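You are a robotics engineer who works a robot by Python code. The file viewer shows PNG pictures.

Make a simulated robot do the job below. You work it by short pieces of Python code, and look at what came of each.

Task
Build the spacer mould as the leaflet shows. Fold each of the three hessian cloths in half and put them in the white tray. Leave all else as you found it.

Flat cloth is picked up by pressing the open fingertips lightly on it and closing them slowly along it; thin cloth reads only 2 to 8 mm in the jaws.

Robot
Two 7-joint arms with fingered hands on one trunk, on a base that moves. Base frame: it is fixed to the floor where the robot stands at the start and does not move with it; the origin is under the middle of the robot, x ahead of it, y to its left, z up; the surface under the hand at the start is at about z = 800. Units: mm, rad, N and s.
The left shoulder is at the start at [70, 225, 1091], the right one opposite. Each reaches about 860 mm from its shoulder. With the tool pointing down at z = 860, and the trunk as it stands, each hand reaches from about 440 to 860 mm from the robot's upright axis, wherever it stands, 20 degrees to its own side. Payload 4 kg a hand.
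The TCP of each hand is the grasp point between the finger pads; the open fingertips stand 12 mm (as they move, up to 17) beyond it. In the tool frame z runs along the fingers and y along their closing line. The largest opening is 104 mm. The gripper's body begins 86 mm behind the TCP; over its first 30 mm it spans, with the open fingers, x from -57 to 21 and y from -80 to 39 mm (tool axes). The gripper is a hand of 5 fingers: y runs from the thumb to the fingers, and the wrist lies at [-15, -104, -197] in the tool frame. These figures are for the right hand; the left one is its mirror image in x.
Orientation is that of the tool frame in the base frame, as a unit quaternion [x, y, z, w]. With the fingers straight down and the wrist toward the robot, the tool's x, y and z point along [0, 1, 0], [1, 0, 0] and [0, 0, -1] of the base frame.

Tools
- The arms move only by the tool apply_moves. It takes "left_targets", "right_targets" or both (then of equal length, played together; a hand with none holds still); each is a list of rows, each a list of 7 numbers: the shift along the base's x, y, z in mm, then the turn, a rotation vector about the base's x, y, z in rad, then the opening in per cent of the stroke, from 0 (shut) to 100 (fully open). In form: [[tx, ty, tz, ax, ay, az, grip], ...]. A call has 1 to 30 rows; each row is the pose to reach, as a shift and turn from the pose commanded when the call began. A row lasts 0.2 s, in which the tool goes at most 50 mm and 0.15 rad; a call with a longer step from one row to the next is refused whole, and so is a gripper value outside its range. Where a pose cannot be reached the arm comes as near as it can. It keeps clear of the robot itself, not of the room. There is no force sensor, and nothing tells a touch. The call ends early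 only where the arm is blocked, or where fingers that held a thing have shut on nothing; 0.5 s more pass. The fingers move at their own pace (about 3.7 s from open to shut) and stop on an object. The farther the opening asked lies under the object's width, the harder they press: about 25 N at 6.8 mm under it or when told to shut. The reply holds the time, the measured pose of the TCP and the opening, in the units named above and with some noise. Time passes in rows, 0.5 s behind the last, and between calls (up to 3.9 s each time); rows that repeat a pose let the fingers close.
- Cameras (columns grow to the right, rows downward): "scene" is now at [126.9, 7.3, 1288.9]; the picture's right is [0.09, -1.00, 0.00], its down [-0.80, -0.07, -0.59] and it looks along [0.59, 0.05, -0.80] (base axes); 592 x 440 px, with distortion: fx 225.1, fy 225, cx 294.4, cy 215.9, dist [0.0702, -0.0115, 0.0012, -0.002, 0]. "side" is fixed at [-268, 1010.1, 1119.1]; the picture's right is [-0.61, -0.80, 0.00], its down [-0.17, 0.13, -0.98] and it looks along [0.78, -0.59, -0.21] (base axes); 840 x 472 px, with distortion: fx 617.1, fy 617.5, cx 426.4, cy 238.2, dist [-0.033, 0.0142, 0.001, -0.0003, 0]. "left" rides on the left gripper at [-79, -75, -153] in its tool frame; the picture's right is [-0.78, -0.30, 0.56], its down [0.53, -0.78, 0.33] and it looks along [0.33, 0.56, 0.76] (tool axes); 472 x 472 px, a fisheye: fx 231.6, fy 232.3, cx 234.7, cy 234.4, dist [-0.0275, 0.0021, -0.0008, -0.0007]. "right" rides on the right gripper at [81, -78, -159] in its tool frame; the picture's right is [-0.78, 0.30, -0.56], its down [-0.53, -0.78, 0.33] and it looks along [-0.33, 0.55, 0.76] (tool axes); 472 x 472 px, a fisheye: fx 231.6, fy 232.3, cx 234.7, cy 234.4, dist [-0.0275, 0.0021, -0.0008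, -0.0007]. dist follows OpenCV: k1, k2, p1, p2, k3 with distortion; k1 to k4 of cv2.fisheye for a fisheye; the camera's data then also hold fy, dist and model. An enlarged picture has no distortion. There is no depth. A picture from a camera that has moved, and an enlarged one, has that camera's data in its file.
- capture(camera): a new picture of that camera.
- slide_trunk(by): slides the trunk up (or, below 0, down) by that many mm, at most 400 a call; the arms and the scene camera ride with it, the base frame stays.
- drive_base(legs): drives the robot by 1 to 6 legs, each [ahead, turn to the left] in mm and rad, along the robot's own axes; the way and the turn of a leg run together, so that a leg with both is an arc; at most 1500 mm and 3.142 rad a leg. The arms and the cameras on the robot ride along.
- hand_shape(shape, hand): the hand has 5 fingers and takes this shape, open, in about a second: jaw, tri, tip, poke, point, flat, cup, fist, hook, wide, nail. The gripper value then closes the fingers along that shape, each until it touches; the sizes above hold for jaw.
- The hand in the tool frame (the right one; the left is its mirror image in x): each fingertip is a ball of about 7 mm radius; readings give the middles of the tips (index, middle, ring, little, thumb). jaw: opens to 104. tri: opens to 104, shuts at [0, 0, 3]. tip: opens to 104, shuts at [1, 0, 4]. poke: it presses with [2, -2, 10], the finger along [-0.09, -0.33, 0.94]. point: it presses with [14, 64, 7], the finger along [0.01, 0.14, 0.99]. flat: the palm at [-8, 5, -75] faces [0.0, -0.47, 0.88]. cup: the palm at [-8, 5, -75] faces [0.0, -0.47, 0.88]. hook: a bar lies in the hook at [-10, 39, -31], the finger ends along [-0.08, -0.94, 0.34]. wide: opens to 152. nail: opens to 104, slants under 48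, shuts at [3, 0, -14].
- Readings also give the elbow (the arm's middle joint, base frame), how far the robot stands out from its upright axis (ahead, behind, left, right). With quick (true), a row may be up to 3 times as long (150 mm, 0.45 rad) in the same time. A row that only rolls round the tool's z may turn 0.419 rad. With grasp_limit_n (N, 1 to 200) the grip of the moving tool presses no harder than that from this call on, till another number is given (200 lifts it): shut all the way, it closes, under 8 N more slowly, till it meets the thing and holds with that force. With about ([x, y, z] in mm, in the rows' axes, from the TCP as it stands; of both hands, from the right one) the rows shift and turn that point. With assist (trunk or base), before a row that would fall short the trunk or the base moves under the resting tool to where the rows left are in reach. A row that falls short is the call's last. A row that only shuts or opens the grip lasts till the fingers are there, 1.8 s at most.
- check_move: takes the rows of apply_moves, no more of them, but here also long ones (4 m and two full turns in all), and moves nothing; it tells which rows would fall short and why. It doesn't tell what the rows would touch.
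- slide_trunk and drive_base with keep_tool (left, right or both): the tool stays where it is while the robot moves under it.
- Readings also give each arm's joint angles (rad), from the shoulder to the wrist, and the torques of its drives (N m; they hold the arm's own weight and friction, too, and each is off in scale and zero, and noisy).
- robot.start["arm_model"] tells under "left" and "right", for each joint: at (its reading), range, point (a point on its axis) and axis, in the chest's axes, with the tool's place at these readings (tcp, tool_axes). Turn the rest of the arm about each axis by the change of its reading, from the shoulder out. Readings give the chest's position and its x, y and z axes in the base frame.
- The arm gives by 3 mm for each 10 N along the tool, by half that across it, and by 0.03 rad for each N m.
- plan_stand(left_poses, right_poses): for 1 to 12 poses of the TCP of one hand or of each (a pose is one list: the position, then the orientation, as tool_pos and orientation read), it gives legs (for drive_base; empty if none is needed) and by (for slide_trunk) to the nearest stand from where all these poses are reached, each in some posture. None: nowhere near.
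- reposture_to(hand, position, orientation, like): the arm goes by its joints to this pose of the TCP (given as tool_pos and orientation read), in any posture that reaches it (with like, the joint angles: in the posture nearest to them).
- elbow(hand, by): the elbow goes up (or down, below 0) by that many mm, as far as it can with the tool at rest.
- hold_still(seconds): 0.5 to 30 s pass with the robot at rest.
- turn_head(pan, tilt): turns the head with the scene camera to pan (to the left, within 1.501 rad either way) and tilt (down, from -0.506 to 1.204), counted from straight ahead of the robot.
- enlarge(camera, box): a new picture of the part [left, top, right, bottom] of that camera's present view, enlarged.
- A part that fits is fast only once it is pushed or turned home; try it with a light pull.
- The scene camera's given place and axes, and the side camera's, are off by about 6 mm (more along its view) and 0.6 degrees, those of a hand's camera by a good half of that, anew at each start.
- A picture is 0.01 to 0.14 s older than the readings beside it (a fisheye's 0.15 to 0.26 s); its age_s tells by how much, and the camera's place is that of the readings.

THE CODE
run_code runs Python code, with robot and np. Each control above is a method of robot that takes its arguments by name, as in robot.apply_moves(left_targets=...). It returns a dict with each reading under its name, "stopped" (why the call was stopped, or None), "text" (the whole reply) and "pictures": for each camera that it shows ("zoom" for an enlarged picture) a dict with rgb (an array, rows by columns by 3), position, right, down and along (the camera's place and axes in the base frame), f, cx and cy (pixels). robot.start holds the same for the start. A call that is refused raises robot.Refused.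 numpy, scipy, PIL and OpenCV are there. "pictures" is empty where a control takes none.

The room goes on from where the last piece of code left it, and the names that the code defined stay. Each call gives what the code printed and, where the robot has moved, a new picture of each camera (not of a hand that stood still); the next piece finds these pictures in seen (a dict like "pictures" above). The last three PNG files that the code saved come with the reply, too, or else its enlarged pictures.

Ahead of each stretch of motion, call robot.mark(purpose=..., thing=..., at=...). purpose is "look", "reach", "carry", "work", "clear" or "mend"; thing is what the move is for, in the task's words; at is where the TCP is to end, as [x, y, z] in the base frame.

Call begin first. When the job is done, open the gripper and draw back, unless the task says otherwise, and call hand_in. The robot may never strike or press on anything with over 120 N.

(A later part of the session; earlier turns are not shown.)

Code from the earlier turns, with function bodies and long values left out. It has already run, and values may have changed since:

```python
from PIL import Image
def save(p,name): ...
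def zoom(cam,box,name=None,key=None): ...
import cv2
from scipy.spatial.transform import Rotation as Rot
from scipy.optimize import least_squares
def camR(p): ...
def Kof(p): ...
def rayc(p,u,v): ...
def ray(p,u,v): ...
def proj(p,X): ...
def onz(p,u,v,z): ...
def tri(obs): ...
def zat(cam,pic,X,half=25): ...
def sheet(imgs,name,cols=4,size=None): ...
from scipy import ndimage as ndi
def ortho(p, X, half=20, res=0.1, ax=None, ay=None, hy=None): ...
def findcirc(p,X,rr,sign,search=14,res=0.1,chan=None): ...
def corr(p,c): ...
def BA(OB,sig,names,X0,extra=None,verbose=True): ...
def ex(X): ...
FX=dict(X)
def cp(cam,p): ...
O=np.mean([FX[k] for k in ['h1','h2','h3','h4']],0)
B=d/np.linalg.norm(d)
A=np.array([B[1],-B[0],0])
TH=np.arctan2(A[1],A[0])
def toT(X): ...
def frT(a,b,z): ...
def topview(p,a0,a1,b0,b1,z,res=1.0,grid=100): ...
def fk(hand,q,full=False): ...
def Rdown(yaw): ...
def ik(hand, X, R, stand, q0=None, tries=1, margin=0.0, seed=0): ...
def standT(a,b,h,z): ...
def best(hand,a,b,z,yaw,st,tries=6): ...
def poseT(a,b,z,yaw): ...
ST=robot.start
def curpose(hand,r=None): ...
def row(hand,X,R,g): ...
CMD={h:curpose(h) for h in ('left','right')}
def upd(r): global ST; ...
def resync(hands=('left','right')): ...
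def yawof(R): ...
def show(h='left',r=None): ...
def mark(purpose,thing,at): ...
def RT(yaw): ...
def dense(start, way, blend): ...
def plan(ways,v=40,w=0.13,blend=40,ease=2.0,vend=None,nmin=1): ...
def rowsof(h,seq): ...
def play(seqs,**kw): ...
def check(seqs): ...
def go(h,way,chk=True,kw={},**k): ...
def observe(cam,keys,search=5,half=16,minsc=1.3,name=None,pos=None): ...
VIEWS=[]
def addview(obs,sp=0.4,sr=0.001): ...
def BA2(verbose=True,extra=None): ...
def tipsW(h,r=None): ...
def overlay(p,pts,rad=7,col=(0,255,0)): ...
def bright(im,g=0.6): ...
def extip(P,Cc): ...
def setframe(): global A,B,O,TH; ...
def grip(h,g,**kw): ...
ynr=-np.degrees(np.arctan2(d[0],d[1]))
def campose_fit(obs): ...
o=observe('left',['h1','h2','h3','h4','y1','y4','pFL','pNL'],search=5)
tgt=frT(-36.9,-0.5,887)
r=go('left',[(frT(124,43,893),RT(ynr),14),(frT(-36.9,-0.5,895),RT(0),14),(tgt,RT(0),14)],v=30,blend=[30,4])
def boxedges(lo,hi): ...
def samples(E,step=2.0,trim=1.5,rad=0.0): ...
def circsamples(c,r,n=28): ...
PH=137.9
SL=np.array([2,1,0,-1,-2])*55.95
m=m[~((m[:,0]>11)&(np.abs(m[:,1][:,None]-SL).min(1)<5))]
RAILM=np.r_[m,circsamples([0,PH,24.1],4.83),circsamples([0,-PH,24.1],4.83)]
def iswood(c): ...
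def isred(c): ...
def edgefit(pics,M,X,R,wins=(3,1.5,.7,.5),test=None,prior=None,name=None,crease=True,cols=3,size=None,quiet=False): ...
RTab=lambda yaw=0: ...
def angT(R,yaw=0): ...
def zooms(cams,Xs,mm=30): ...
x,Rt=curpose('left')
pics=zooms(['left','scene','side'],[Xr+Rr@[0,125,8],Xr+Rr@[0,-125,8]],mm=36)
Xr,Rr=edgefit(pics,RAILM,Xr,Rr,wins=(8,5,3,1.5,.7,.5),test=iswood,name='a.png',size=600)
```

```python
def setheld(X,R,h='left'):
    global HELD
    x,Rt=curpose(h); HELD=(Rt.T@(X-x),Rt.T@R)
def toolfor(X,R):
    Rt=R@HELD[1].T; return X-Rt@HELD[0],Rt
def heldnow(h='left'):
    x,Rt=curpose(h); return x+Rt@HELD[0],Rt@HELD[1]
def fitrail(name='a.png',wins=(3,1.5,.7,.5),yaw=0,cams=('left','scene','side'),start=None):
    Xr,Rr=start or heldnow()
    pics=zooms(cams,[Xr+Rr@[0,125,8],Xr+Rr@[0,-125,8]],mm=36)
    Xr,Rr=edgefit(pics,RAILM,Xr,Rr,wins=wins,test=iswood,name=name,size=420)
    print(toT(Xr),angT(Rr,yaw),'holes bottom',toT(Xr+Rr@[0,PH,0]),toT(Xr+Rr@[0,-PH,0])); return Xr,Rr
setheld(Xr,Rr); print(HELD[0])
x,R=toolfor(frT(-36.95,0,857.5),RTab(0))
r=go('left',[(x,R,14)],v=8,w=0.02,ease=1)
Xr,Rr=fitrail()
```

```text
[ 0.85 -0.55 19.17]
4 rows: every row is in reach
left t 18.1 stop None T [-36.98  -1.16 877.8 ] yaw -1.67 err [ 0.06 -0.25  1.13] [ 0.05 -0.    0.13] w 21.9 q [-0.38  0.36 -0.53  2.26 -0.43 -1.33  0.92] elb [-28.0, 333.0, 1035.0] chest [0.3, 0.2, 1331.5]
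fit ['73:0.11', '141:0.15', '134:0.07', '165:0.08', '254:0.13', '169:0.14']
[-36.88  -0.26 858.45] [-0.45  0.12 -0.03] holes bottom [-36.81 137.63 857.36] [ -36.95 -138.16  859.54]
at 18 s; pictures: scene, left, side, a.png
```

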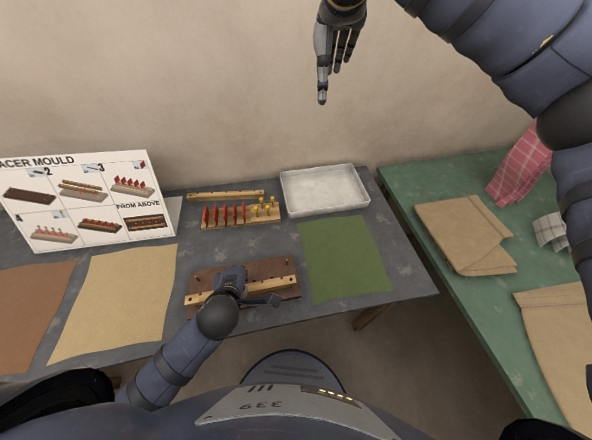

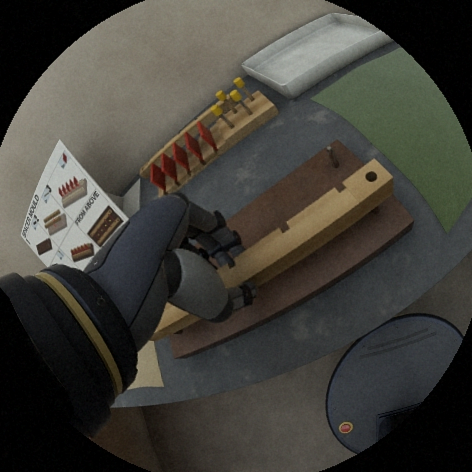

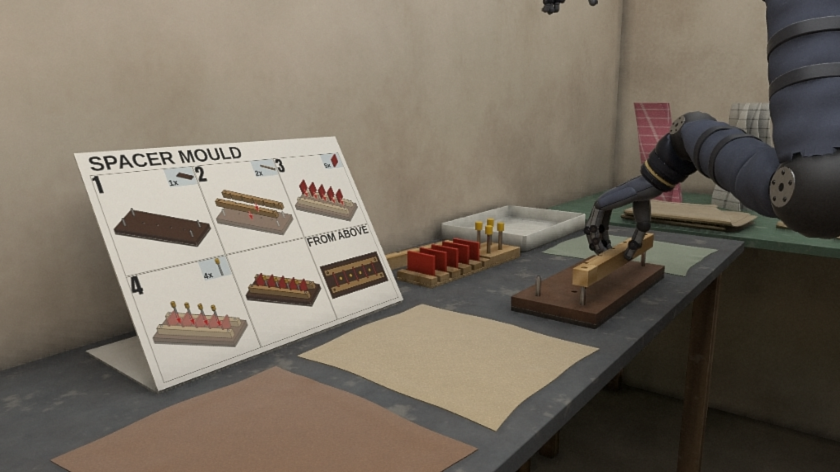

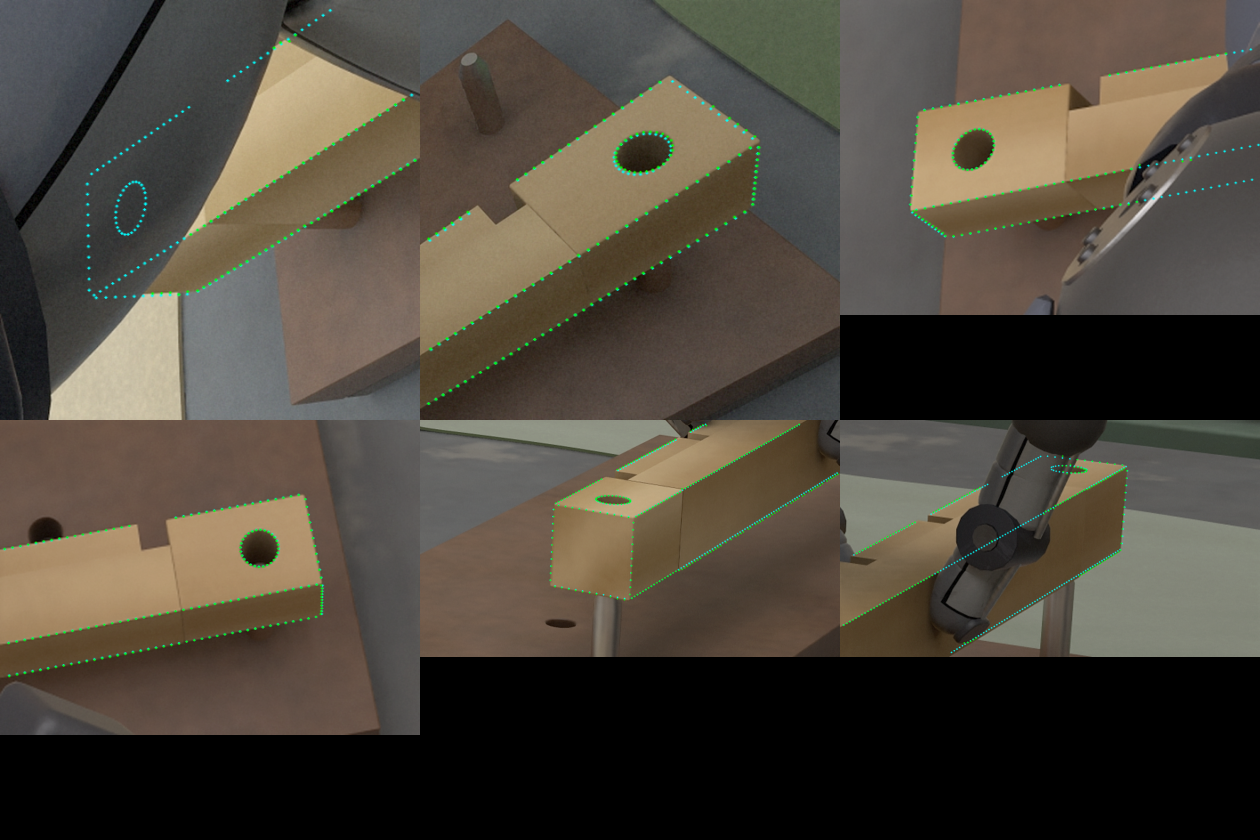

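```python
setheld(Xr,Rr)
def nudge(X,R,Xd,Rd,h='left'):
    # command that takes the held thing from X,R to Xd,Rd
    dR=Rd@R.T; xc,Rc=CMD[h]; return Xd+dR@(xc-X),dR@Rc
x1,R1=nudge(Xr,Rr,frT(-36.95,0,850),RTab(0)); x2,R2=nudge(Xr,Rr,frT(-36.95,0,822.7),RTab(0))
r=go('left',[(x1,R1,14),(x2,R2,14)],v=[4,7],w=0.02,ease=1.5,blend=0)
Xr,Rr=fitrail()
```

```text
8 rows: every row is in reach
left t 20.0 stop None T [-37.02  -0.94 843.7 ] yaw -1.68 err [ 0.13 -0.15  2.78] [0.07 0.04 0.11] w 21.9 q [-0.38  0.36 -0.54  2.15 -0.46 -1.23  0.96] elb [-32.0, 330.0, 1035.0] chest [-0.4, 0.1, 1331.6]
fit ['75:0.08', '142:0.08', '144:0.13', '170:0.10', '238:0.13', '170:0.11']
[-37.09   0.13 824.85] [-0.05  0.17 -0.07] holes bottom [-36.91 138.02 824.73] [ -37.27 -137.77  824.96]
at 20 s; pictures: scene, left, side, a.png
```

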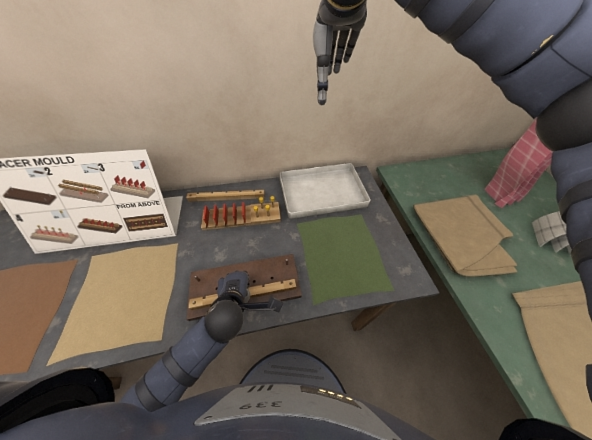

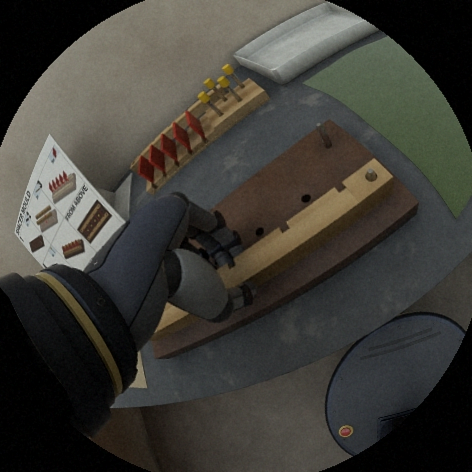

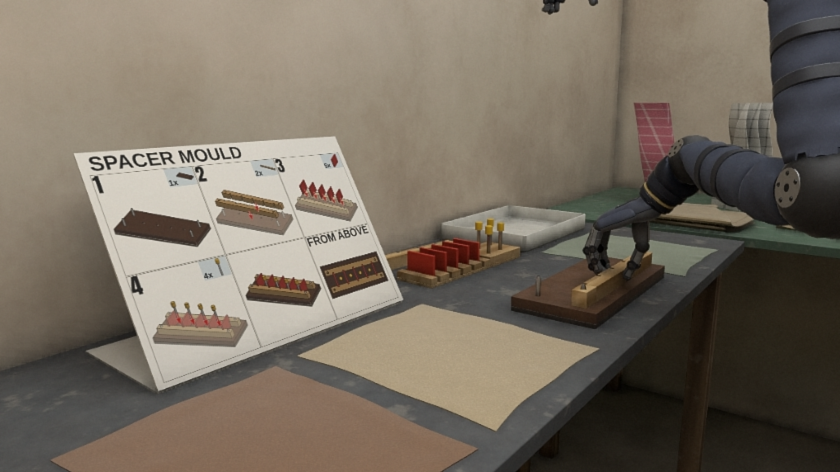

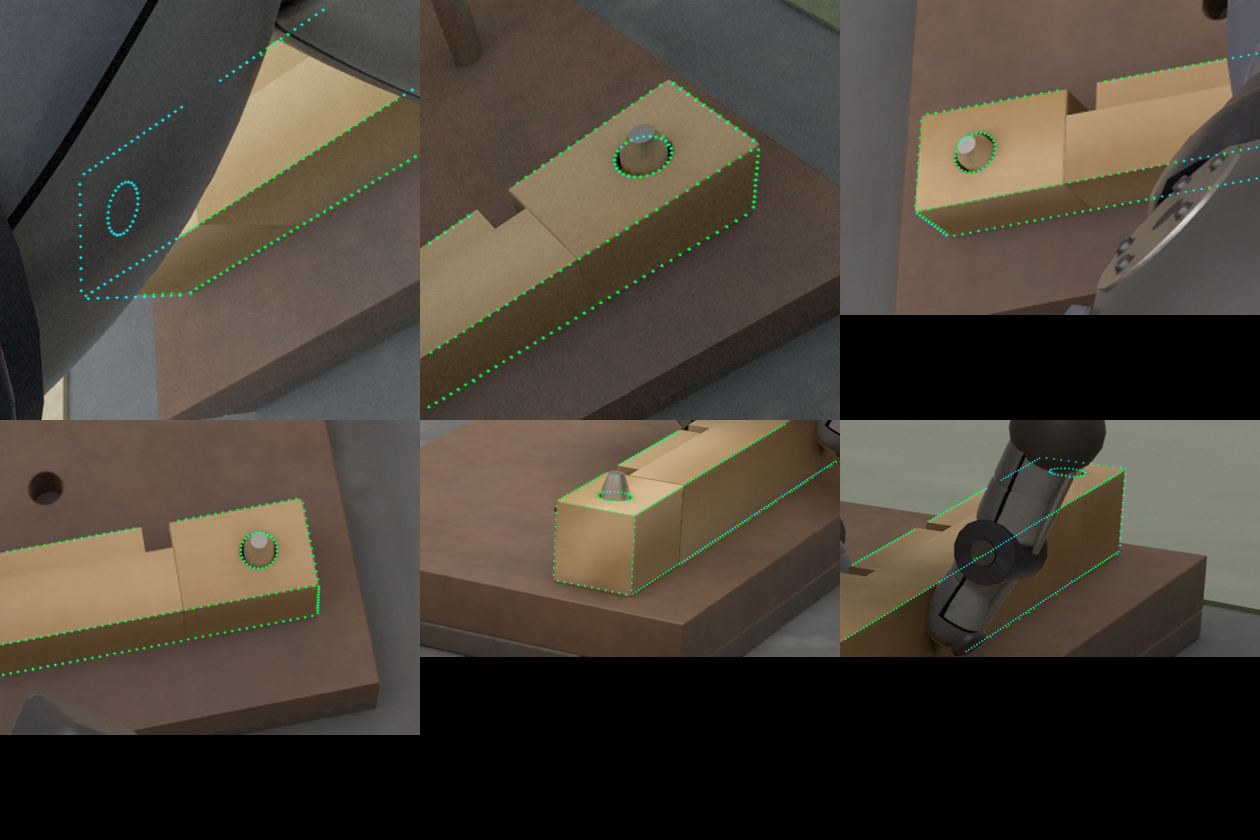

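```python
setheld(Xr,Rr)
print(ST['left_joint torques'])
mark('work','near rail of the spacer mould',CMD['left'][0]+[0,0,-3])
r=go('left',[(CMD['left'][0]+[0,0,-3],CMD['left'][1],14)],v=2,ease=0)
print(ST['left_joint torques'])
Xr,Rr=fitrail()
o=observe('left',['h3','h4','y1','y4','pFR'],search=4); campose_fit(o)
```

```text
[0.87, 1.6, 1.53, 6.04, -0.19, 0.35, 0.04]
2 rows: every row is in reach
left t 20.6 stop None T [-36.95  -1.07 843.1 ] yaw -1.68 err [ 0.2  -0.27  5.18] [ 0.16 -0.03  0.11] w 21.9 q [-0.39  0.36 -0.54  2.15 -0.47 -1.23  0.96] elb [-32.0, 330.0, 1035.0] chest [-0.6, -0.1, 1331.6]
[-0.29, 1.94, 1.41, 3.73, 0.19, 0.26, 0.0]
fit ['73:0.07', '142:0.09', '140:0.08', '170:0.07', '246:0.15', '179:0.15']
[-37.04   0.07 824.66] [ 0.02  0.25 -0.05] holes bottom [-36.91 137.97 824.72] [ -37.17 -137.83  824.61]
left h3 d(T) [ 0.29 -0.32] R 4.76 sc 2.0
left h4 d(T) [ 0.24 -0.29] R 4.78 sc 2.2
left y1 d(T) [ 2.6  -0.24] R 7.62 sc 1.6
left y4 d(T) [ 3.59 -0.83] R 7.54 sc 1.3
left pFR d(T) [ 0.61 -0.43] R 2.20 sc 2.2
cam shift T [ 0.33 -0.34  0.14] rot [0.17 0.16 0.05] cost 0.5
at 21 s; pictures: scene, side, a.png
```

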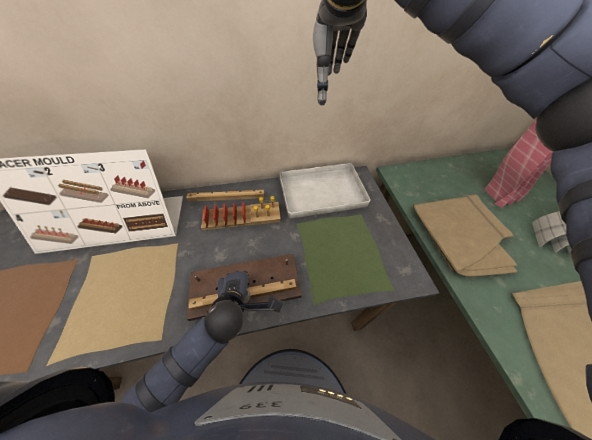

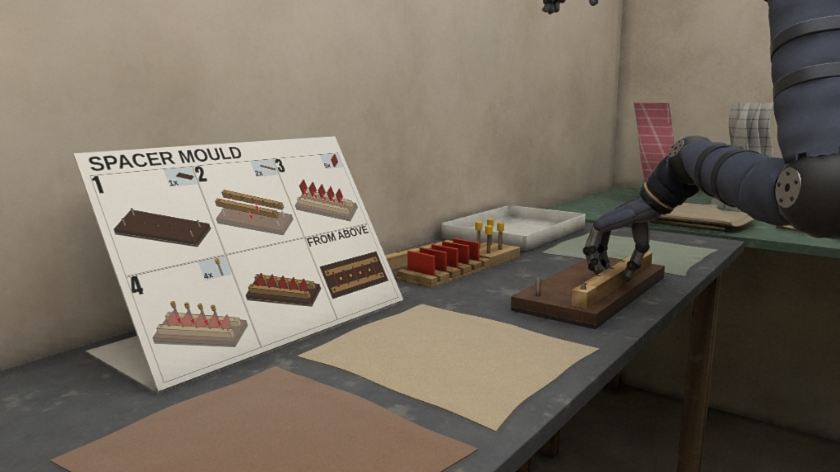

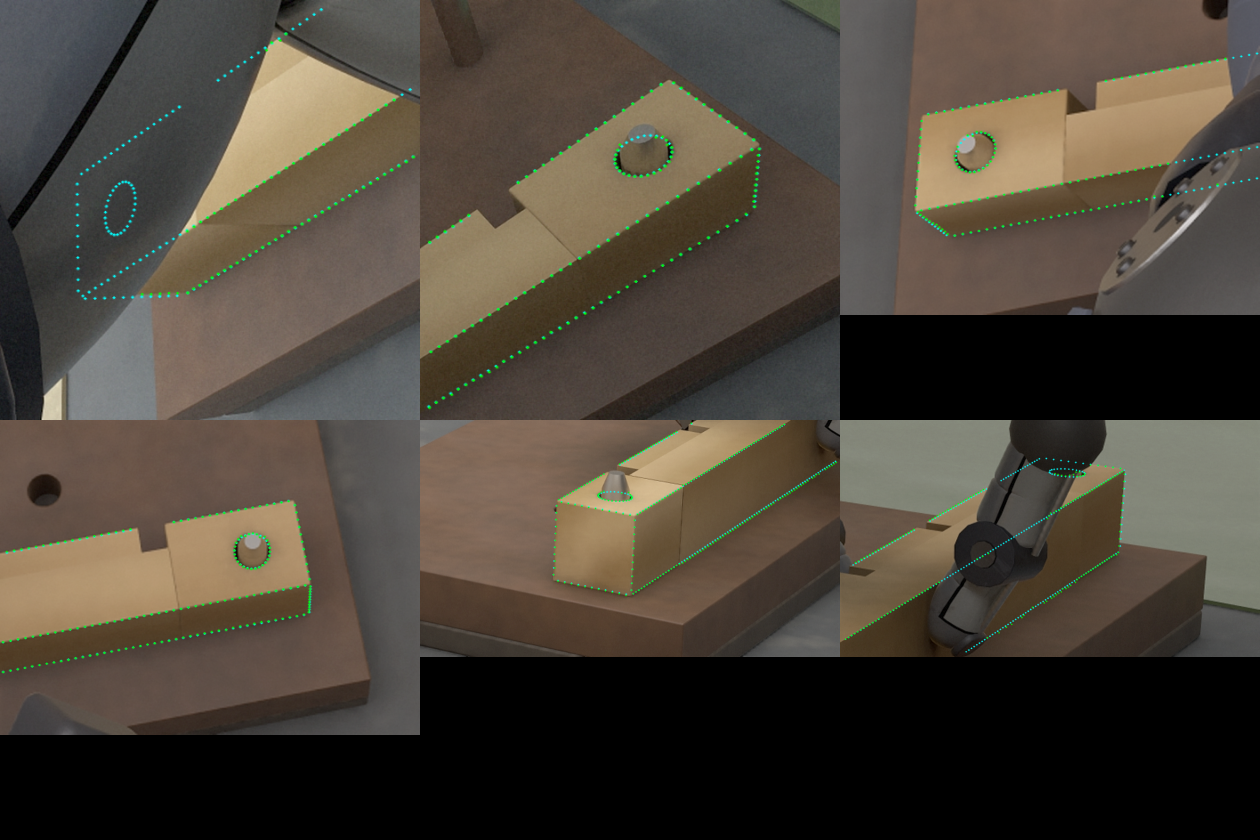

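```python
E=[e for e in boxedges([-69.6,-164.5,-16],[69.6,164.5,0]) if not(e[0][2]<-1 and e[1][2]<-1)]
BASEM=np.r_[samples(E),np.concatenate([circsamples([0,b,0],4.83) for b in(-83.9,-27.96,27.96,83.9)])]
pics=zooms(['left','scene','side'],[frT(-40,-140,824),frT(-40,140,824),frT(50,-140,824),frT(50,140,824)],mm=45)
Xb,Rb=edgefit(pics,BASEM,O,RTab(0),wins=(2,1,.7,.5),name='a.png',size=420,cols=4); print(toT(Xb),angT(Rb))
p=zat('side',cp('side',seen['side']),frT(-45,150,830),14); Image.fromarray(bright(p['rgb'])).save('b.png')
```

```text
fit ['124:0.33', '69:0.08', '72:0.42', '19:0.31', '83:0.06', '71:0.11', '78:0.10', '81:0.17', '134:0.04', '184:0.06', '118:0.15', '172:0.07']
[  0.11  -0.04 823.75] [-0.08 -0.19 -0.03]
at 21 s; pictures: a.png, b.png
```

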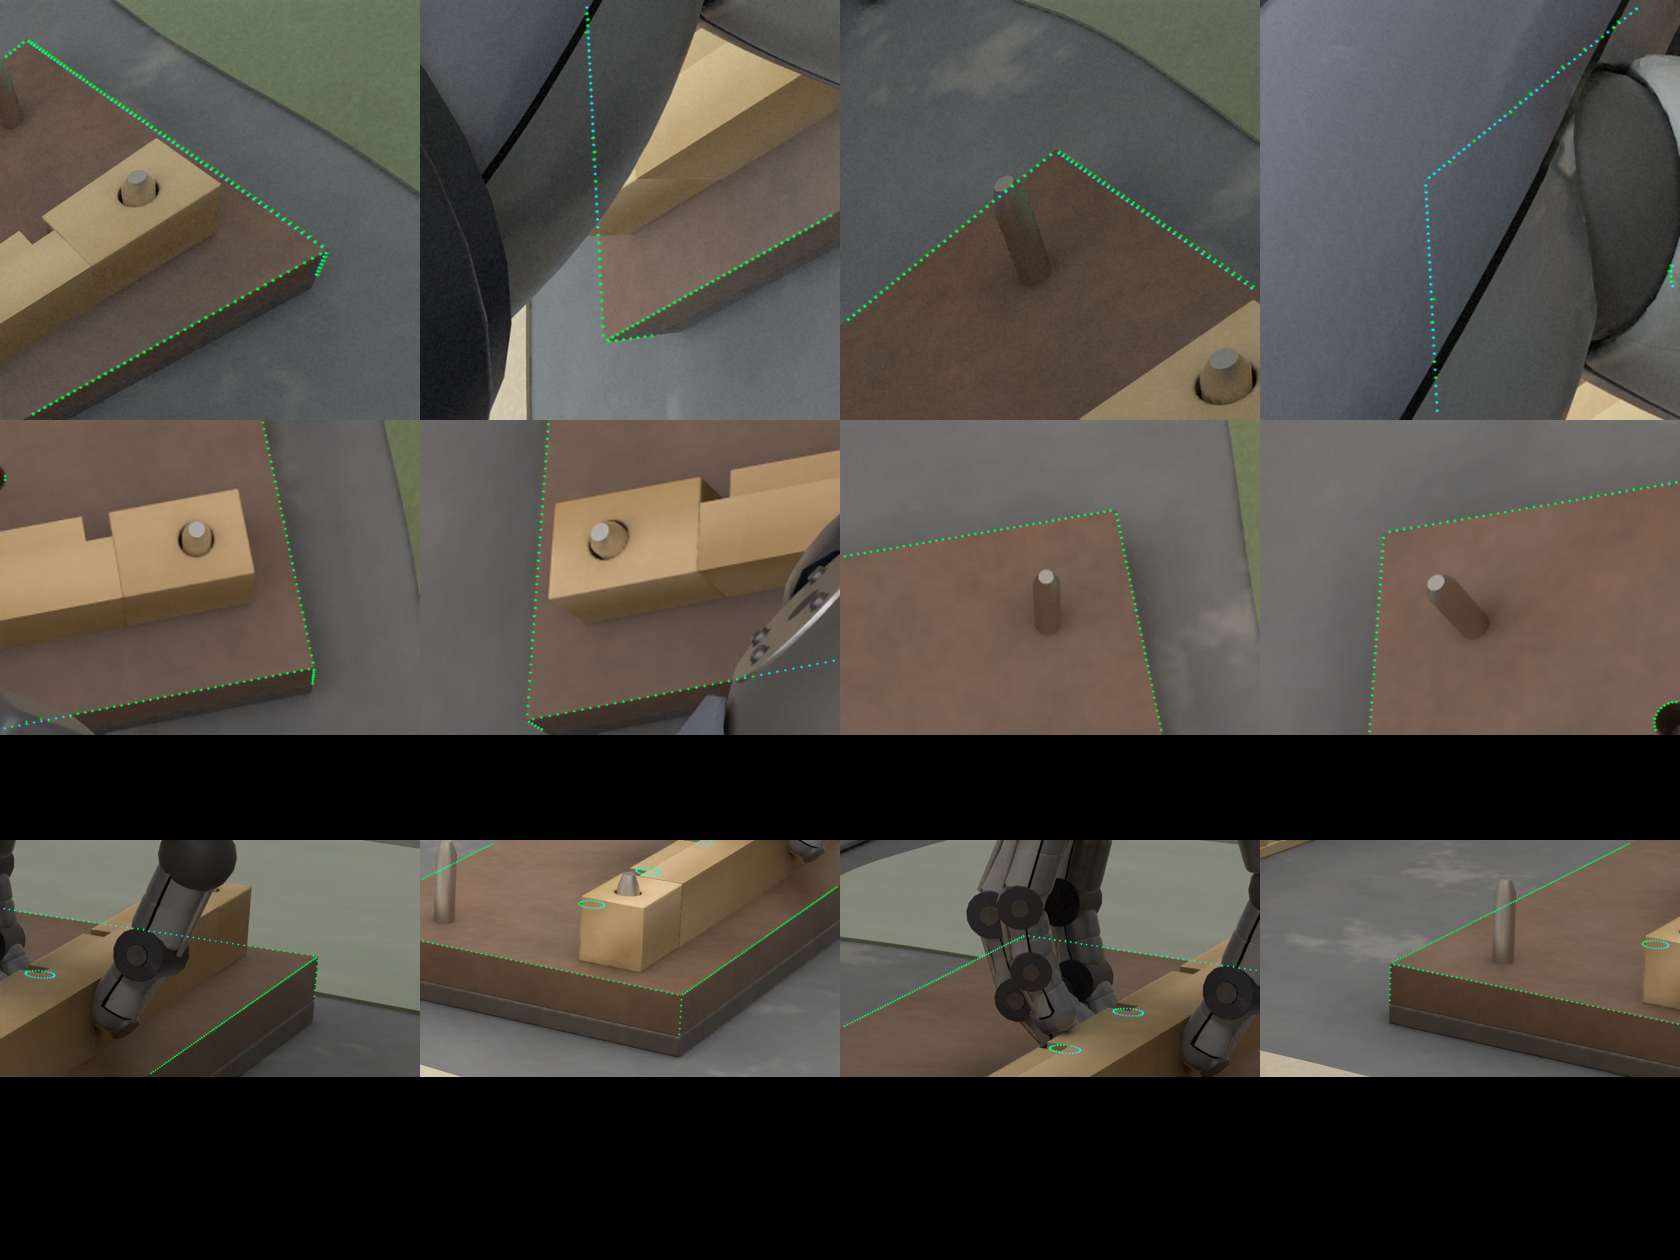

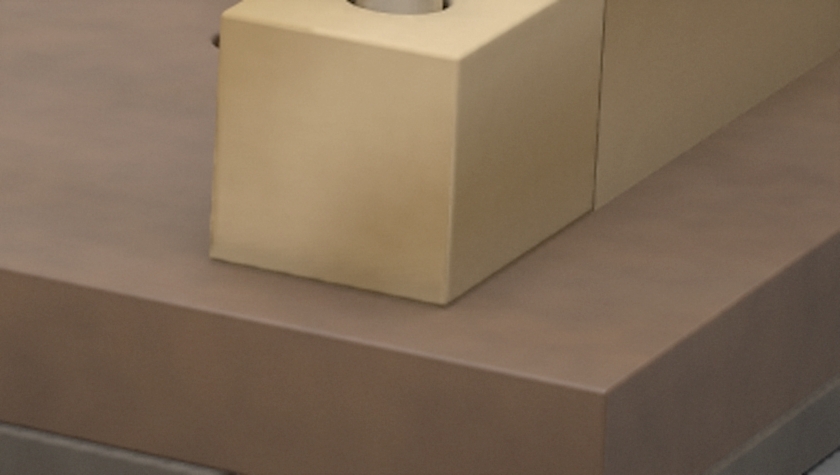

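```python
q=cp('side',p)
def onplane(p,u,v,X,n):
    o_,d=ray(p,u,v); return o_+d*((X-o_)@n)/(d@n)
for uv in [(457,59),(445,304),(223,17),(210,258)]: print(toT(onplane(q,*uv,frT(0,151.8,0),B)))
for uv in [(605,392),(0,268)]: print(toT(onplane(q,*uv,frT(0,164.5,0),B)))
```

```text
[-48.53 151.8  848.58]
[-48.66 151.8  824.4 ]
[-25.06 151.8  848.37]
[-24.93 151.8  824.19]
[-69.58 164.5  823.67]
[ -9.14 164.5  823.48]
at 21 s; pictures: none, as the robot has not moved
```

```python
setheld(Xr,Rr)
r=go('left',[(CMD['left'][0]+[0,0,-4.5],CMD['left'][1],14)],v=2.5,ease=0)
print(ST['left_joint torques'])
Xr,Rr=fitrail(name=None,cams=('scene','side'))
r=go('left',[(CMD['left'][0]+[0,0,11.5],CMD['left'][1],14)],v=4,ease=0)
print(ST['left_joint torques'])
Xr,Rr=fitrail(name='a.png')
```

```text
2 rows: every row is in reach
left t 21.4 stop None T [-36.98  -1.16 842.2 ] yaw -1.68 err [ 0.17 -0.37  8.78] [ 0.2  -0.35  0.11] w 21.9 q [-0.39  0.35 -0.54  2.15 -0.47 -1.22  0.96] elb [-32.0, 330.0, 1035.0] chest [-1.5, -0.3, 1331.6]
[-3.16, 2.22, 0.48, 1.63, 0.73, -0.15, -0.06]
fit ['146:0.12', '170:0.08', '230:0.18', '179:0.23']
[-37.09   0.11 824.68] [ 0.01  0.25 -0.06] holes bottom [-36.94 138.01 824.7 ] [ -37.23 -137.79  824.66]
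3 rows: every row is in reach
left t 22.4 stop None T [-37.32  -1.27 846.1 ] yaw -1.68 err [-0.17 -0.48  1.18] [-0.02  0.12  0.11] w 20.5 q [-0.39  0.35 -0.53  2.16 -0.46 -1.24  0.95] elb [-32.0, 330.0, 1035.0] chest [0.1, 0.2, 1331.4]
[0.93, 2.0, 1.36, 7.56, -0.65, 0.52, 0.04]
fit ['67:0.17', '96:0.33', '142:0.07', '170:0.08', '245:0.21', '172:0.14']
[-37.48   0.4  827.21] [0.88 0.67 0.14] holes bottom [-37.8  138.29 829.33] [ -37.16 -137.48  825.09]
at 22 s; pictures: scene, left, side, a.png
```

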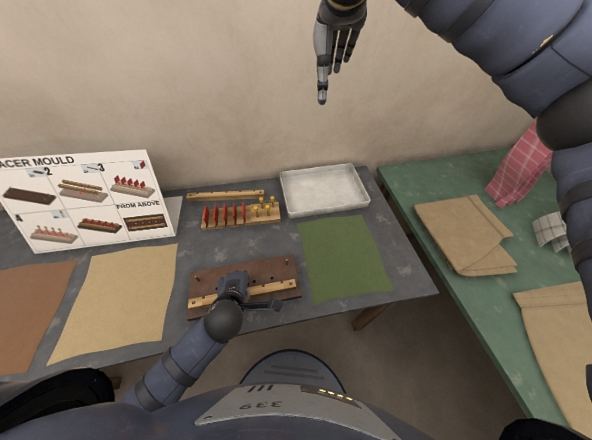

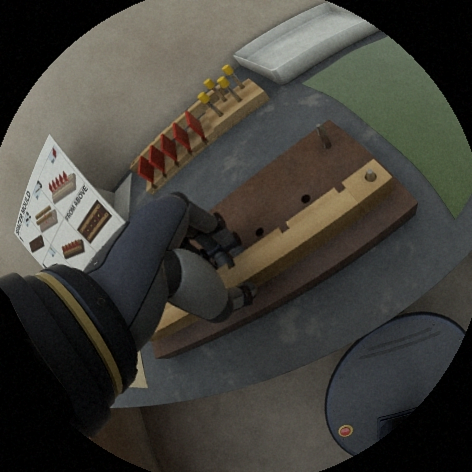

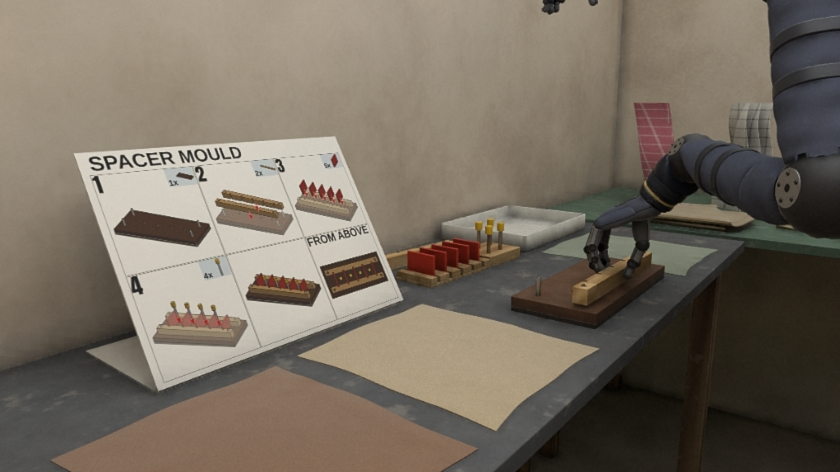

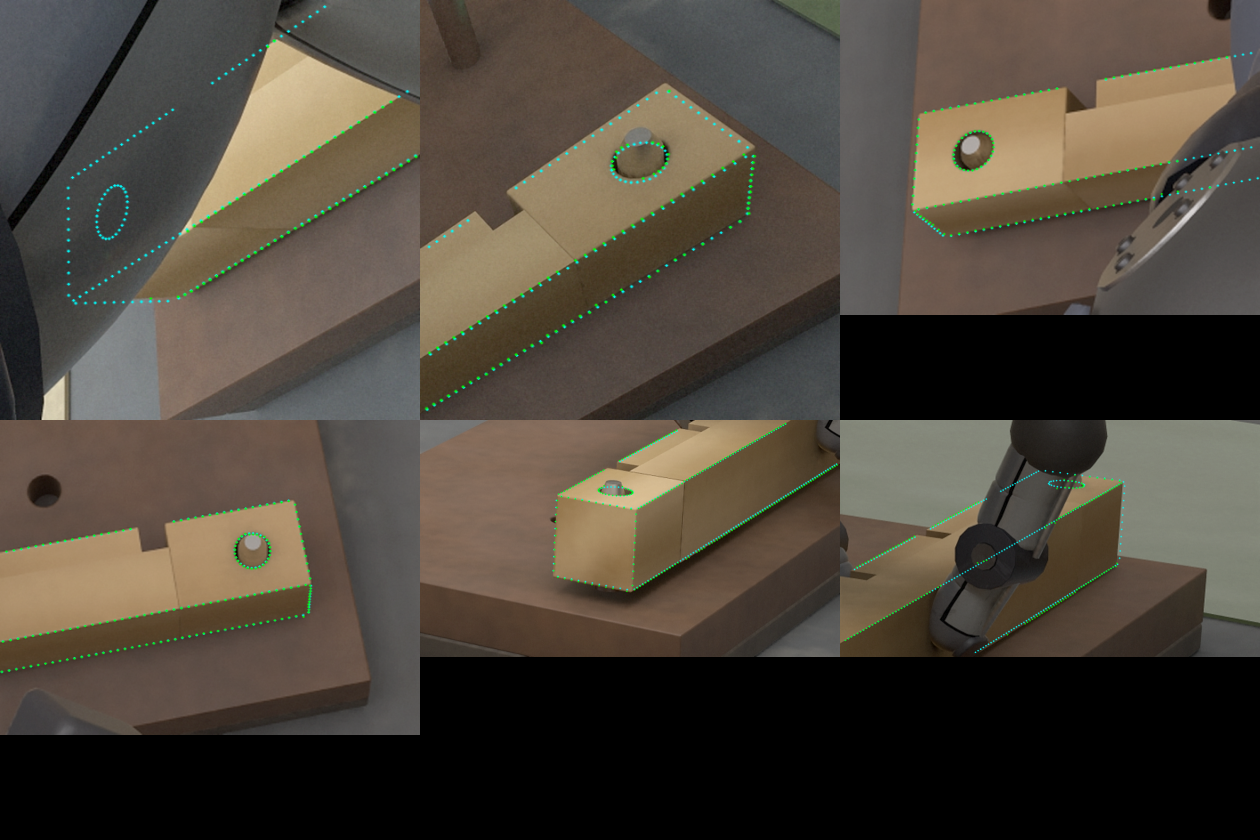

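```python
r=go('left',[(CMD['left'][0]+[0,0,-4.5],CMD['left'][1],14)],v=3,ease=0,chk=False)
mark('clear','near rail of the spacer mould',CMD['left'][0]+[0,0,60])
r=grip('left',38)
fr=(FX['frL']+FX['frR'])/2; d=toT(FX['frL'])-toT(FX['frR']); yfr=-np.degrees(np.arctan2(d[0],d[1])); print(toT(fr),yfr)
tg=fr-1.0*RTab(yfr)[:,1]; tg[2]=870
mark('reach','far rail of the spacer mould',np.r_[tg[:2],819])
x0=CMD['left'][0]
r=go('left',[(np.r_[x0[:2],915],RT(-1.5),42),(np.r_[tg[:2],925],RT(yfr),42),(tg,RT(yfr),42)],v=42,blend=[45,40])
o=observe('left',['frL','frR','y1','y4'],search=5); campose_fit(o)
XN,RN=fitrail(start=(frT(-37,0,824.6),RTab(0)),cams=('scene','side'))
```

```text
left t 23.0 stop None T [-36.98  -1.16 843.3 ] yaw -1.68 err [ 0.17 -0.37  2.88] [0.07 0.04 0.11] w 20.5 q [-0.39  0.35 -0.53  2.15 -0.47 -1.23  0.96] elb [-32.0, 330.0, 1035.0] chest [-0.1, 0.2, 1331.5]
left t 24.2 stop None T [-37.52  -0.9  841.9 ] yaw -1.68 err [-0.38 -0.11  1.48] [0.14 0.14 0.11] w 38.1 q [-0.39  0.35 -0.53  2.15 -0.47 -1.23  0.96] elb [-33.0, 329.0, 1035.0] chest [0.2, 0.2, 1331.5]
[[-5.7, 27.5, 4.0], [10.8, 27.2, 3.5], [27.9, 27.6, -0.5], [42.3, 28.7, -12.1], [-0.5, -26.9, 3.7]]
[384.82  51.85 824.78] -6.664065853640168
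15 rows: every row is in reach
left t 27.7 stop None T [384.95  51.23 871.7 ] yaw -6.39 err [0.25 0.38 1.7 ] [-0.24 -0.1   0.27] w 42.1 q [ 0.79  0.29 -0.31  0.72  0.31 -0.82  0.2 ] elb [309.0, 313.0, 1121.0] chest [0.3, 0.2, 1331.6]
left frL d(T) [ 0.15 -1.27] R 4.79 sc 2.6
left frR d(T) [-0.16  0.46] R 4.79 sc 2.9
left y1 d(T) [1.   0.56] R 7.03 sc 1.8
cam shift T [0.04 0.38 1.97] rot [-0.11  0.17  0.06] cost 0.6
fit ['164:0.07', '170:0.07', '238:0.17', '241:0.06']
[-37.1    0.31 824.65] [0.01 0.35 0.28] holes bottom [-37.77 138.2  824.69] [ -36.42 -137.59  824.62]
at 28 s; pictures: scene, left, side, a.png
```

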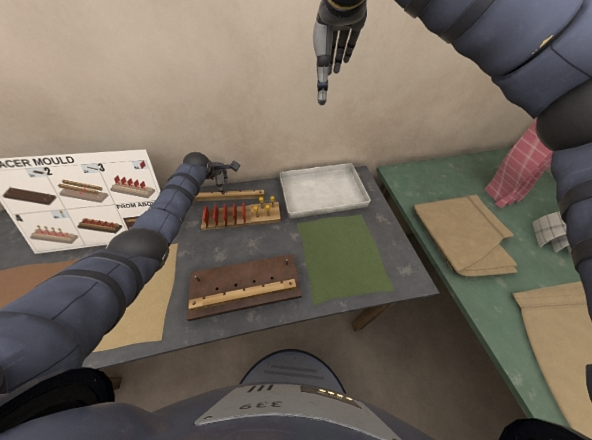

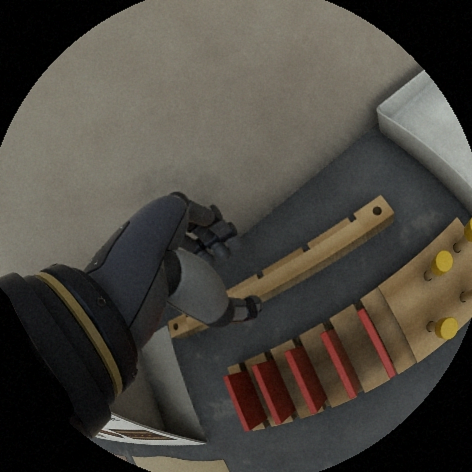

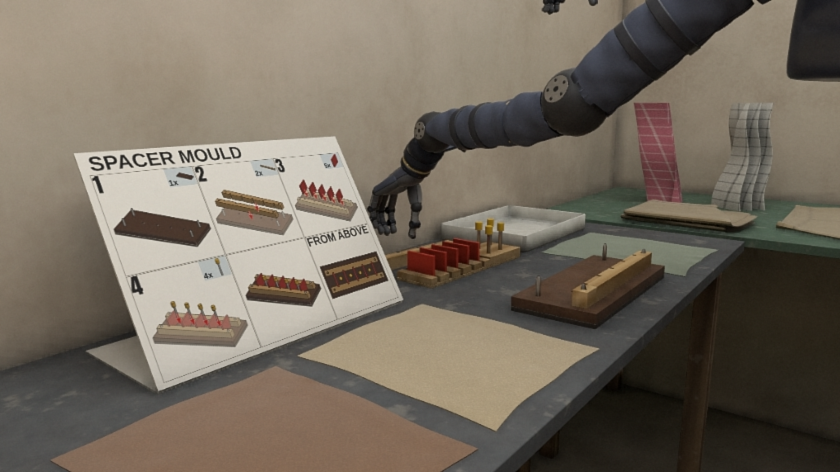

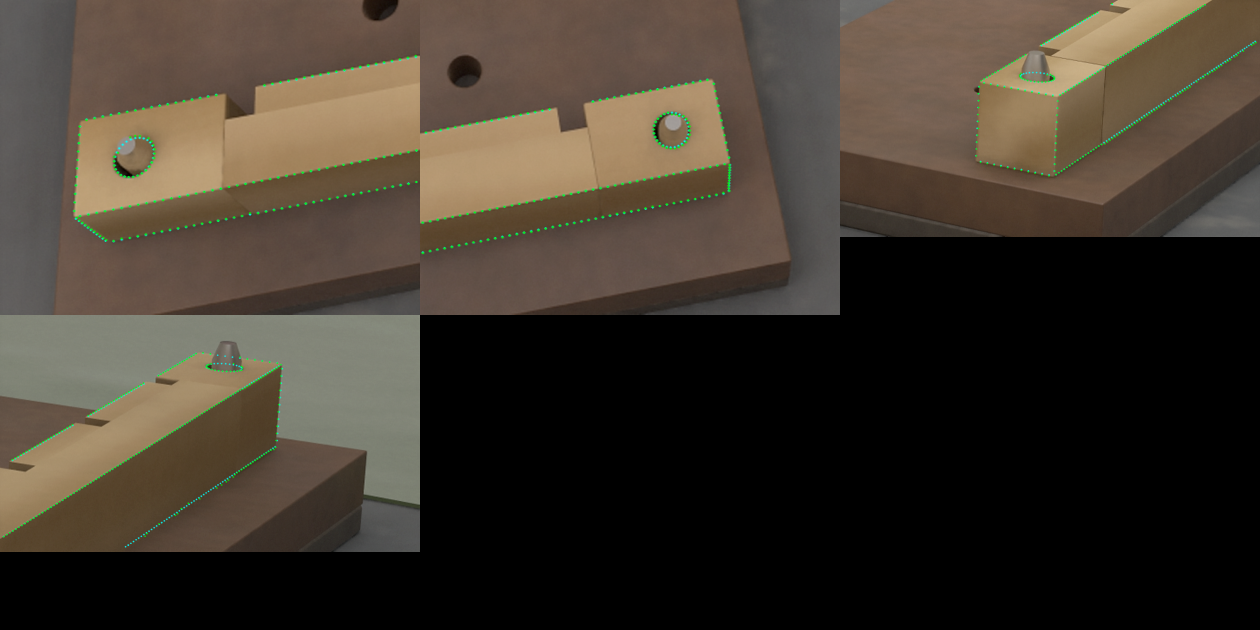

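```python
addview(o,0.7,.0015)
tg[2]=817.0
r=go('left',[(tg,RT(yfr),42)],v=18)
o=observe('left',['frL','frR'],search=8)
```

```text
5 rows: every row is in reach
left t 28.9 stop None T [384.61  50.4  818.2 ] yaw -6.39 err [-0.1  -0.46  1.2 ] [-0.24 -0.1   0.27] w 42.1 q [ 0.89  0.21 -0.31  0.33  0.34 -0.56  0.1 ] elb [334.0, 289.0, 1143.0] chest [0.5, 0.1, 1331.6]
left frL d(T) [ 3.58 -2.59] R 3.76 sc 0.3
left frR d(T) [-1.55  0.94] R 4.71 sc 2.9
at 29 s; pictures: scene, left, side, 317_zoom.png, 318_zoom.png
```

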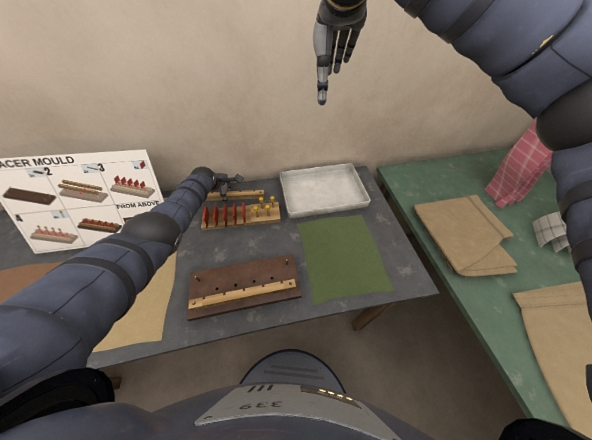

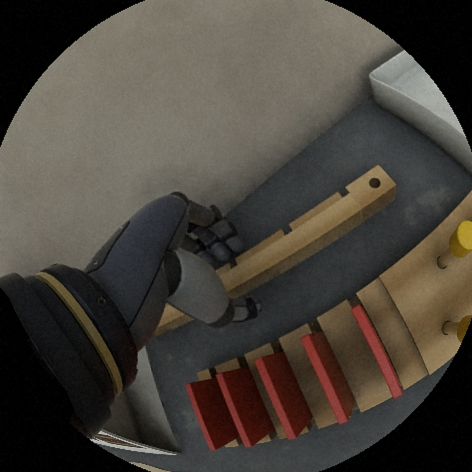

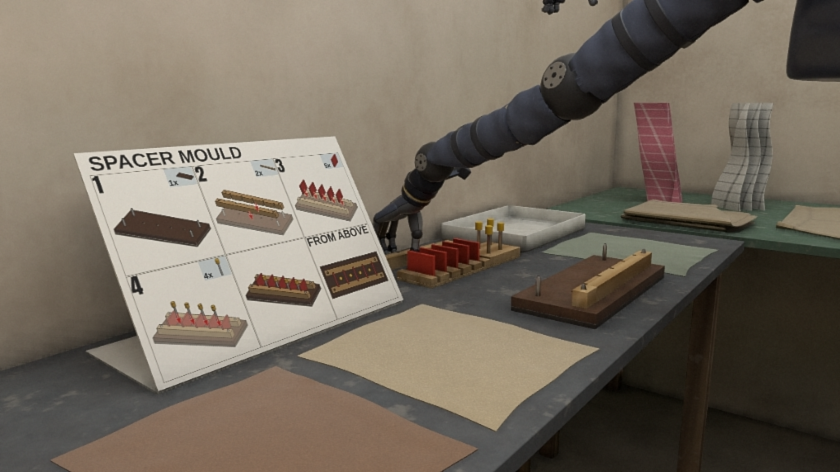

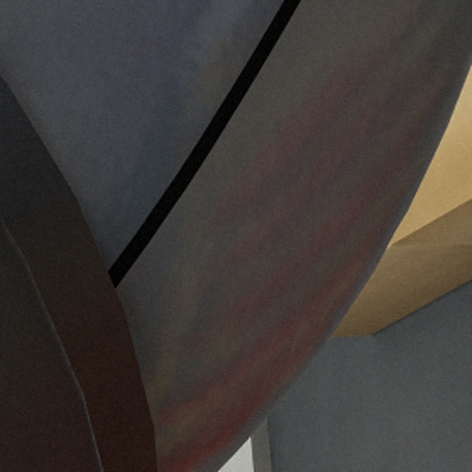

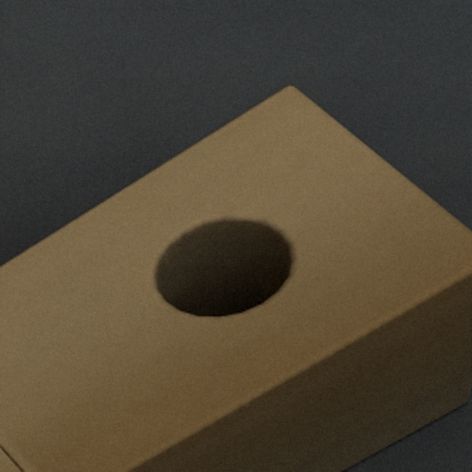

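```python
r=grip('left',14,grasp_limit_n=20)
way=[(np.r_[tg[:2],925],RT(yfr),14),(frT(260,25,925),RT(-25),14),(frT(130,5,915),RT(-100),14),(frT(37,1,897),RT(-178),14),(frT(37,1,887),RT(-181.7),14)]
s=plan({'left':way},v=35,w=0.135,blend=[40,50,40,4])
check(s)
q=np.array(ST['left_joint angles']); st=(0,0,0,1331.5)
for X,R,g in s['left'][::3]:
    o=ik('left',X,R,st,q0=q)
    if o: q=o[0][1]; print(toT(X),'%.0f'%yawof(R),round(o[0][0],2),q,toT(o[0][2]))
    else: print(toT(X),None)
```

```text
left t 30.2 stop None T [384.4   50.77 818.  ] yaw -6.56 err [-0.3  -0.09  1.  ] [-0.07 -0.09  0.11] w 22.4 q [ 0.89  0.21 -0.31  0.33  0.34 -0.56  0.1 ] elb [333.0, 289.0, 1142.0] chest [0.4, 0.3, 1331.6]
[[-5.0, 18.3, 3.1], [12.2, 18.4, 3.0], [27.0, 16.2, -0.2], [43.6, 16.3, -11.9], [-1.9, -15.0, 2.0]]
29 rows: every row is in reach
[384.71  50.86 826.76] -7 0.38 [ 0.87  0.24 -0.4   0.42  0.39 -0.61  0.15] [  -1.88  128.36 1137.76]
[371.57  48.13 917.91] -8 0.82 [ 0.76  0.41 -0.48  0.98  0.42 -0.98  0.33] [ -19.97  187.85 1122.76]
[272.01  27.87 924.46] -23 0.96 [ 0.54  0.62 -0.57  1.48  0.6  -1.05  0.31] [ -69.6   264.33 1105.16]
[225.25  19.71 922.25] -45 0.95 [ 0.53  0.77 -0.68  1.57  0.93 -0.94 -0.05] [ -76.13  303.44 1127.08]
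[185.8   13.59 919.29] -68 0.94 [ 0.56  0.83 -0.75  1.57  1.27 -0.95 -0.53] [ -74.9   317.45 1141.08]
[146.36   7.89 915.87] -91 0.92 [ 0.58  0.83 -0.8   1.55  1.49 -1.09 -0.95] [ -70.21  315.71 1144.26]
[114.12   4.7  911.52] -113 0.77 [ 0.68  0.82 -0.94  1.51  1.64 -1.24 -1.31] [ -53.37  306.49 1154.32]
[ 86.97   3.15 906.67] -136 0.64 [ 0.82  0.79 -1.14  1.47  1.74 -1.37 -1.61] [ -30.09  290.75 1170.  ]
[ 59.83   1.98 901.42] -159 0.54 [ 0.95  0.73 -1.36  1.47  1.78 -1.47 -1.87] [  -8.13  270.18 1185.7 ]
[ 37.     1.   892.33] -180 0.46 [ 1.04  0.67 -1.54  1.49  1.75 -1.54 -2.08] [   7.86  246.52 1194.75]
at 30 s; pictures: scene, left, side
```

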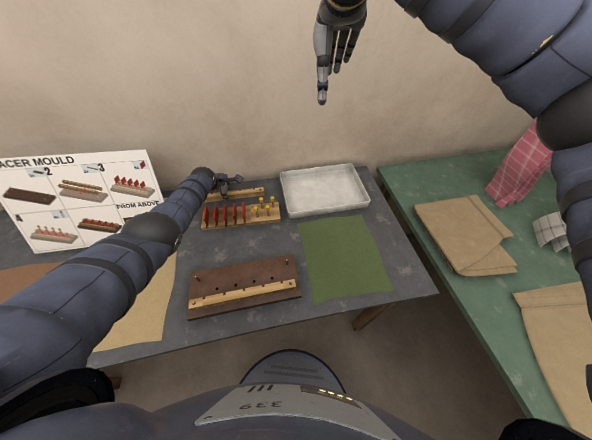

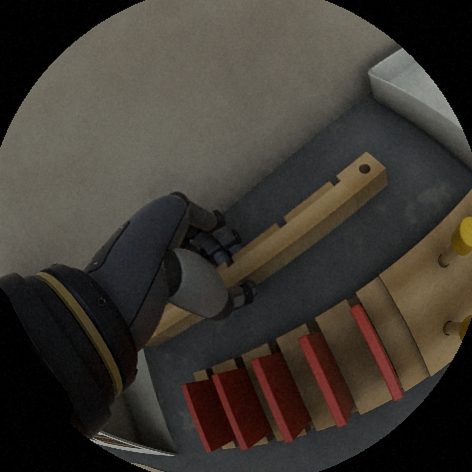

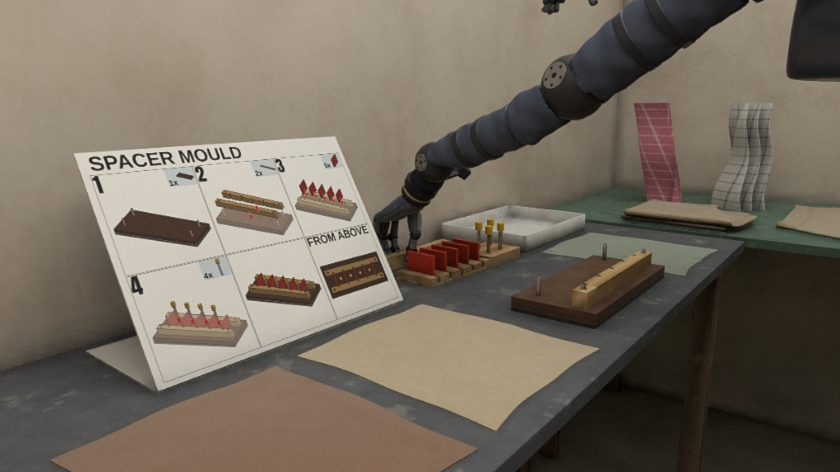

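```python
x,Rt=curpose('left'); X0=x.copy(); X0[2]=800.6
Xr,Rr=fitrail(start=(X0+1.5*A,RTab(yfr+4.5)),wins=(8,5,3,1.5,.7,.5),cams=('left','scene'))
setheld(Xr,Rr); print(HELD[0])
```

```text
fit ['109:0.12', '118:0.18', '38:0.33', '213:0.13']
[384.6   51.   801.63] [-1.08  2.49 -2.2 ] holes bottom [389.84 188.77 798.91] [379.35 -86.77 804.34]
[ 0.28  0.14 16.37]
at 30 s; pictures: a.png
```

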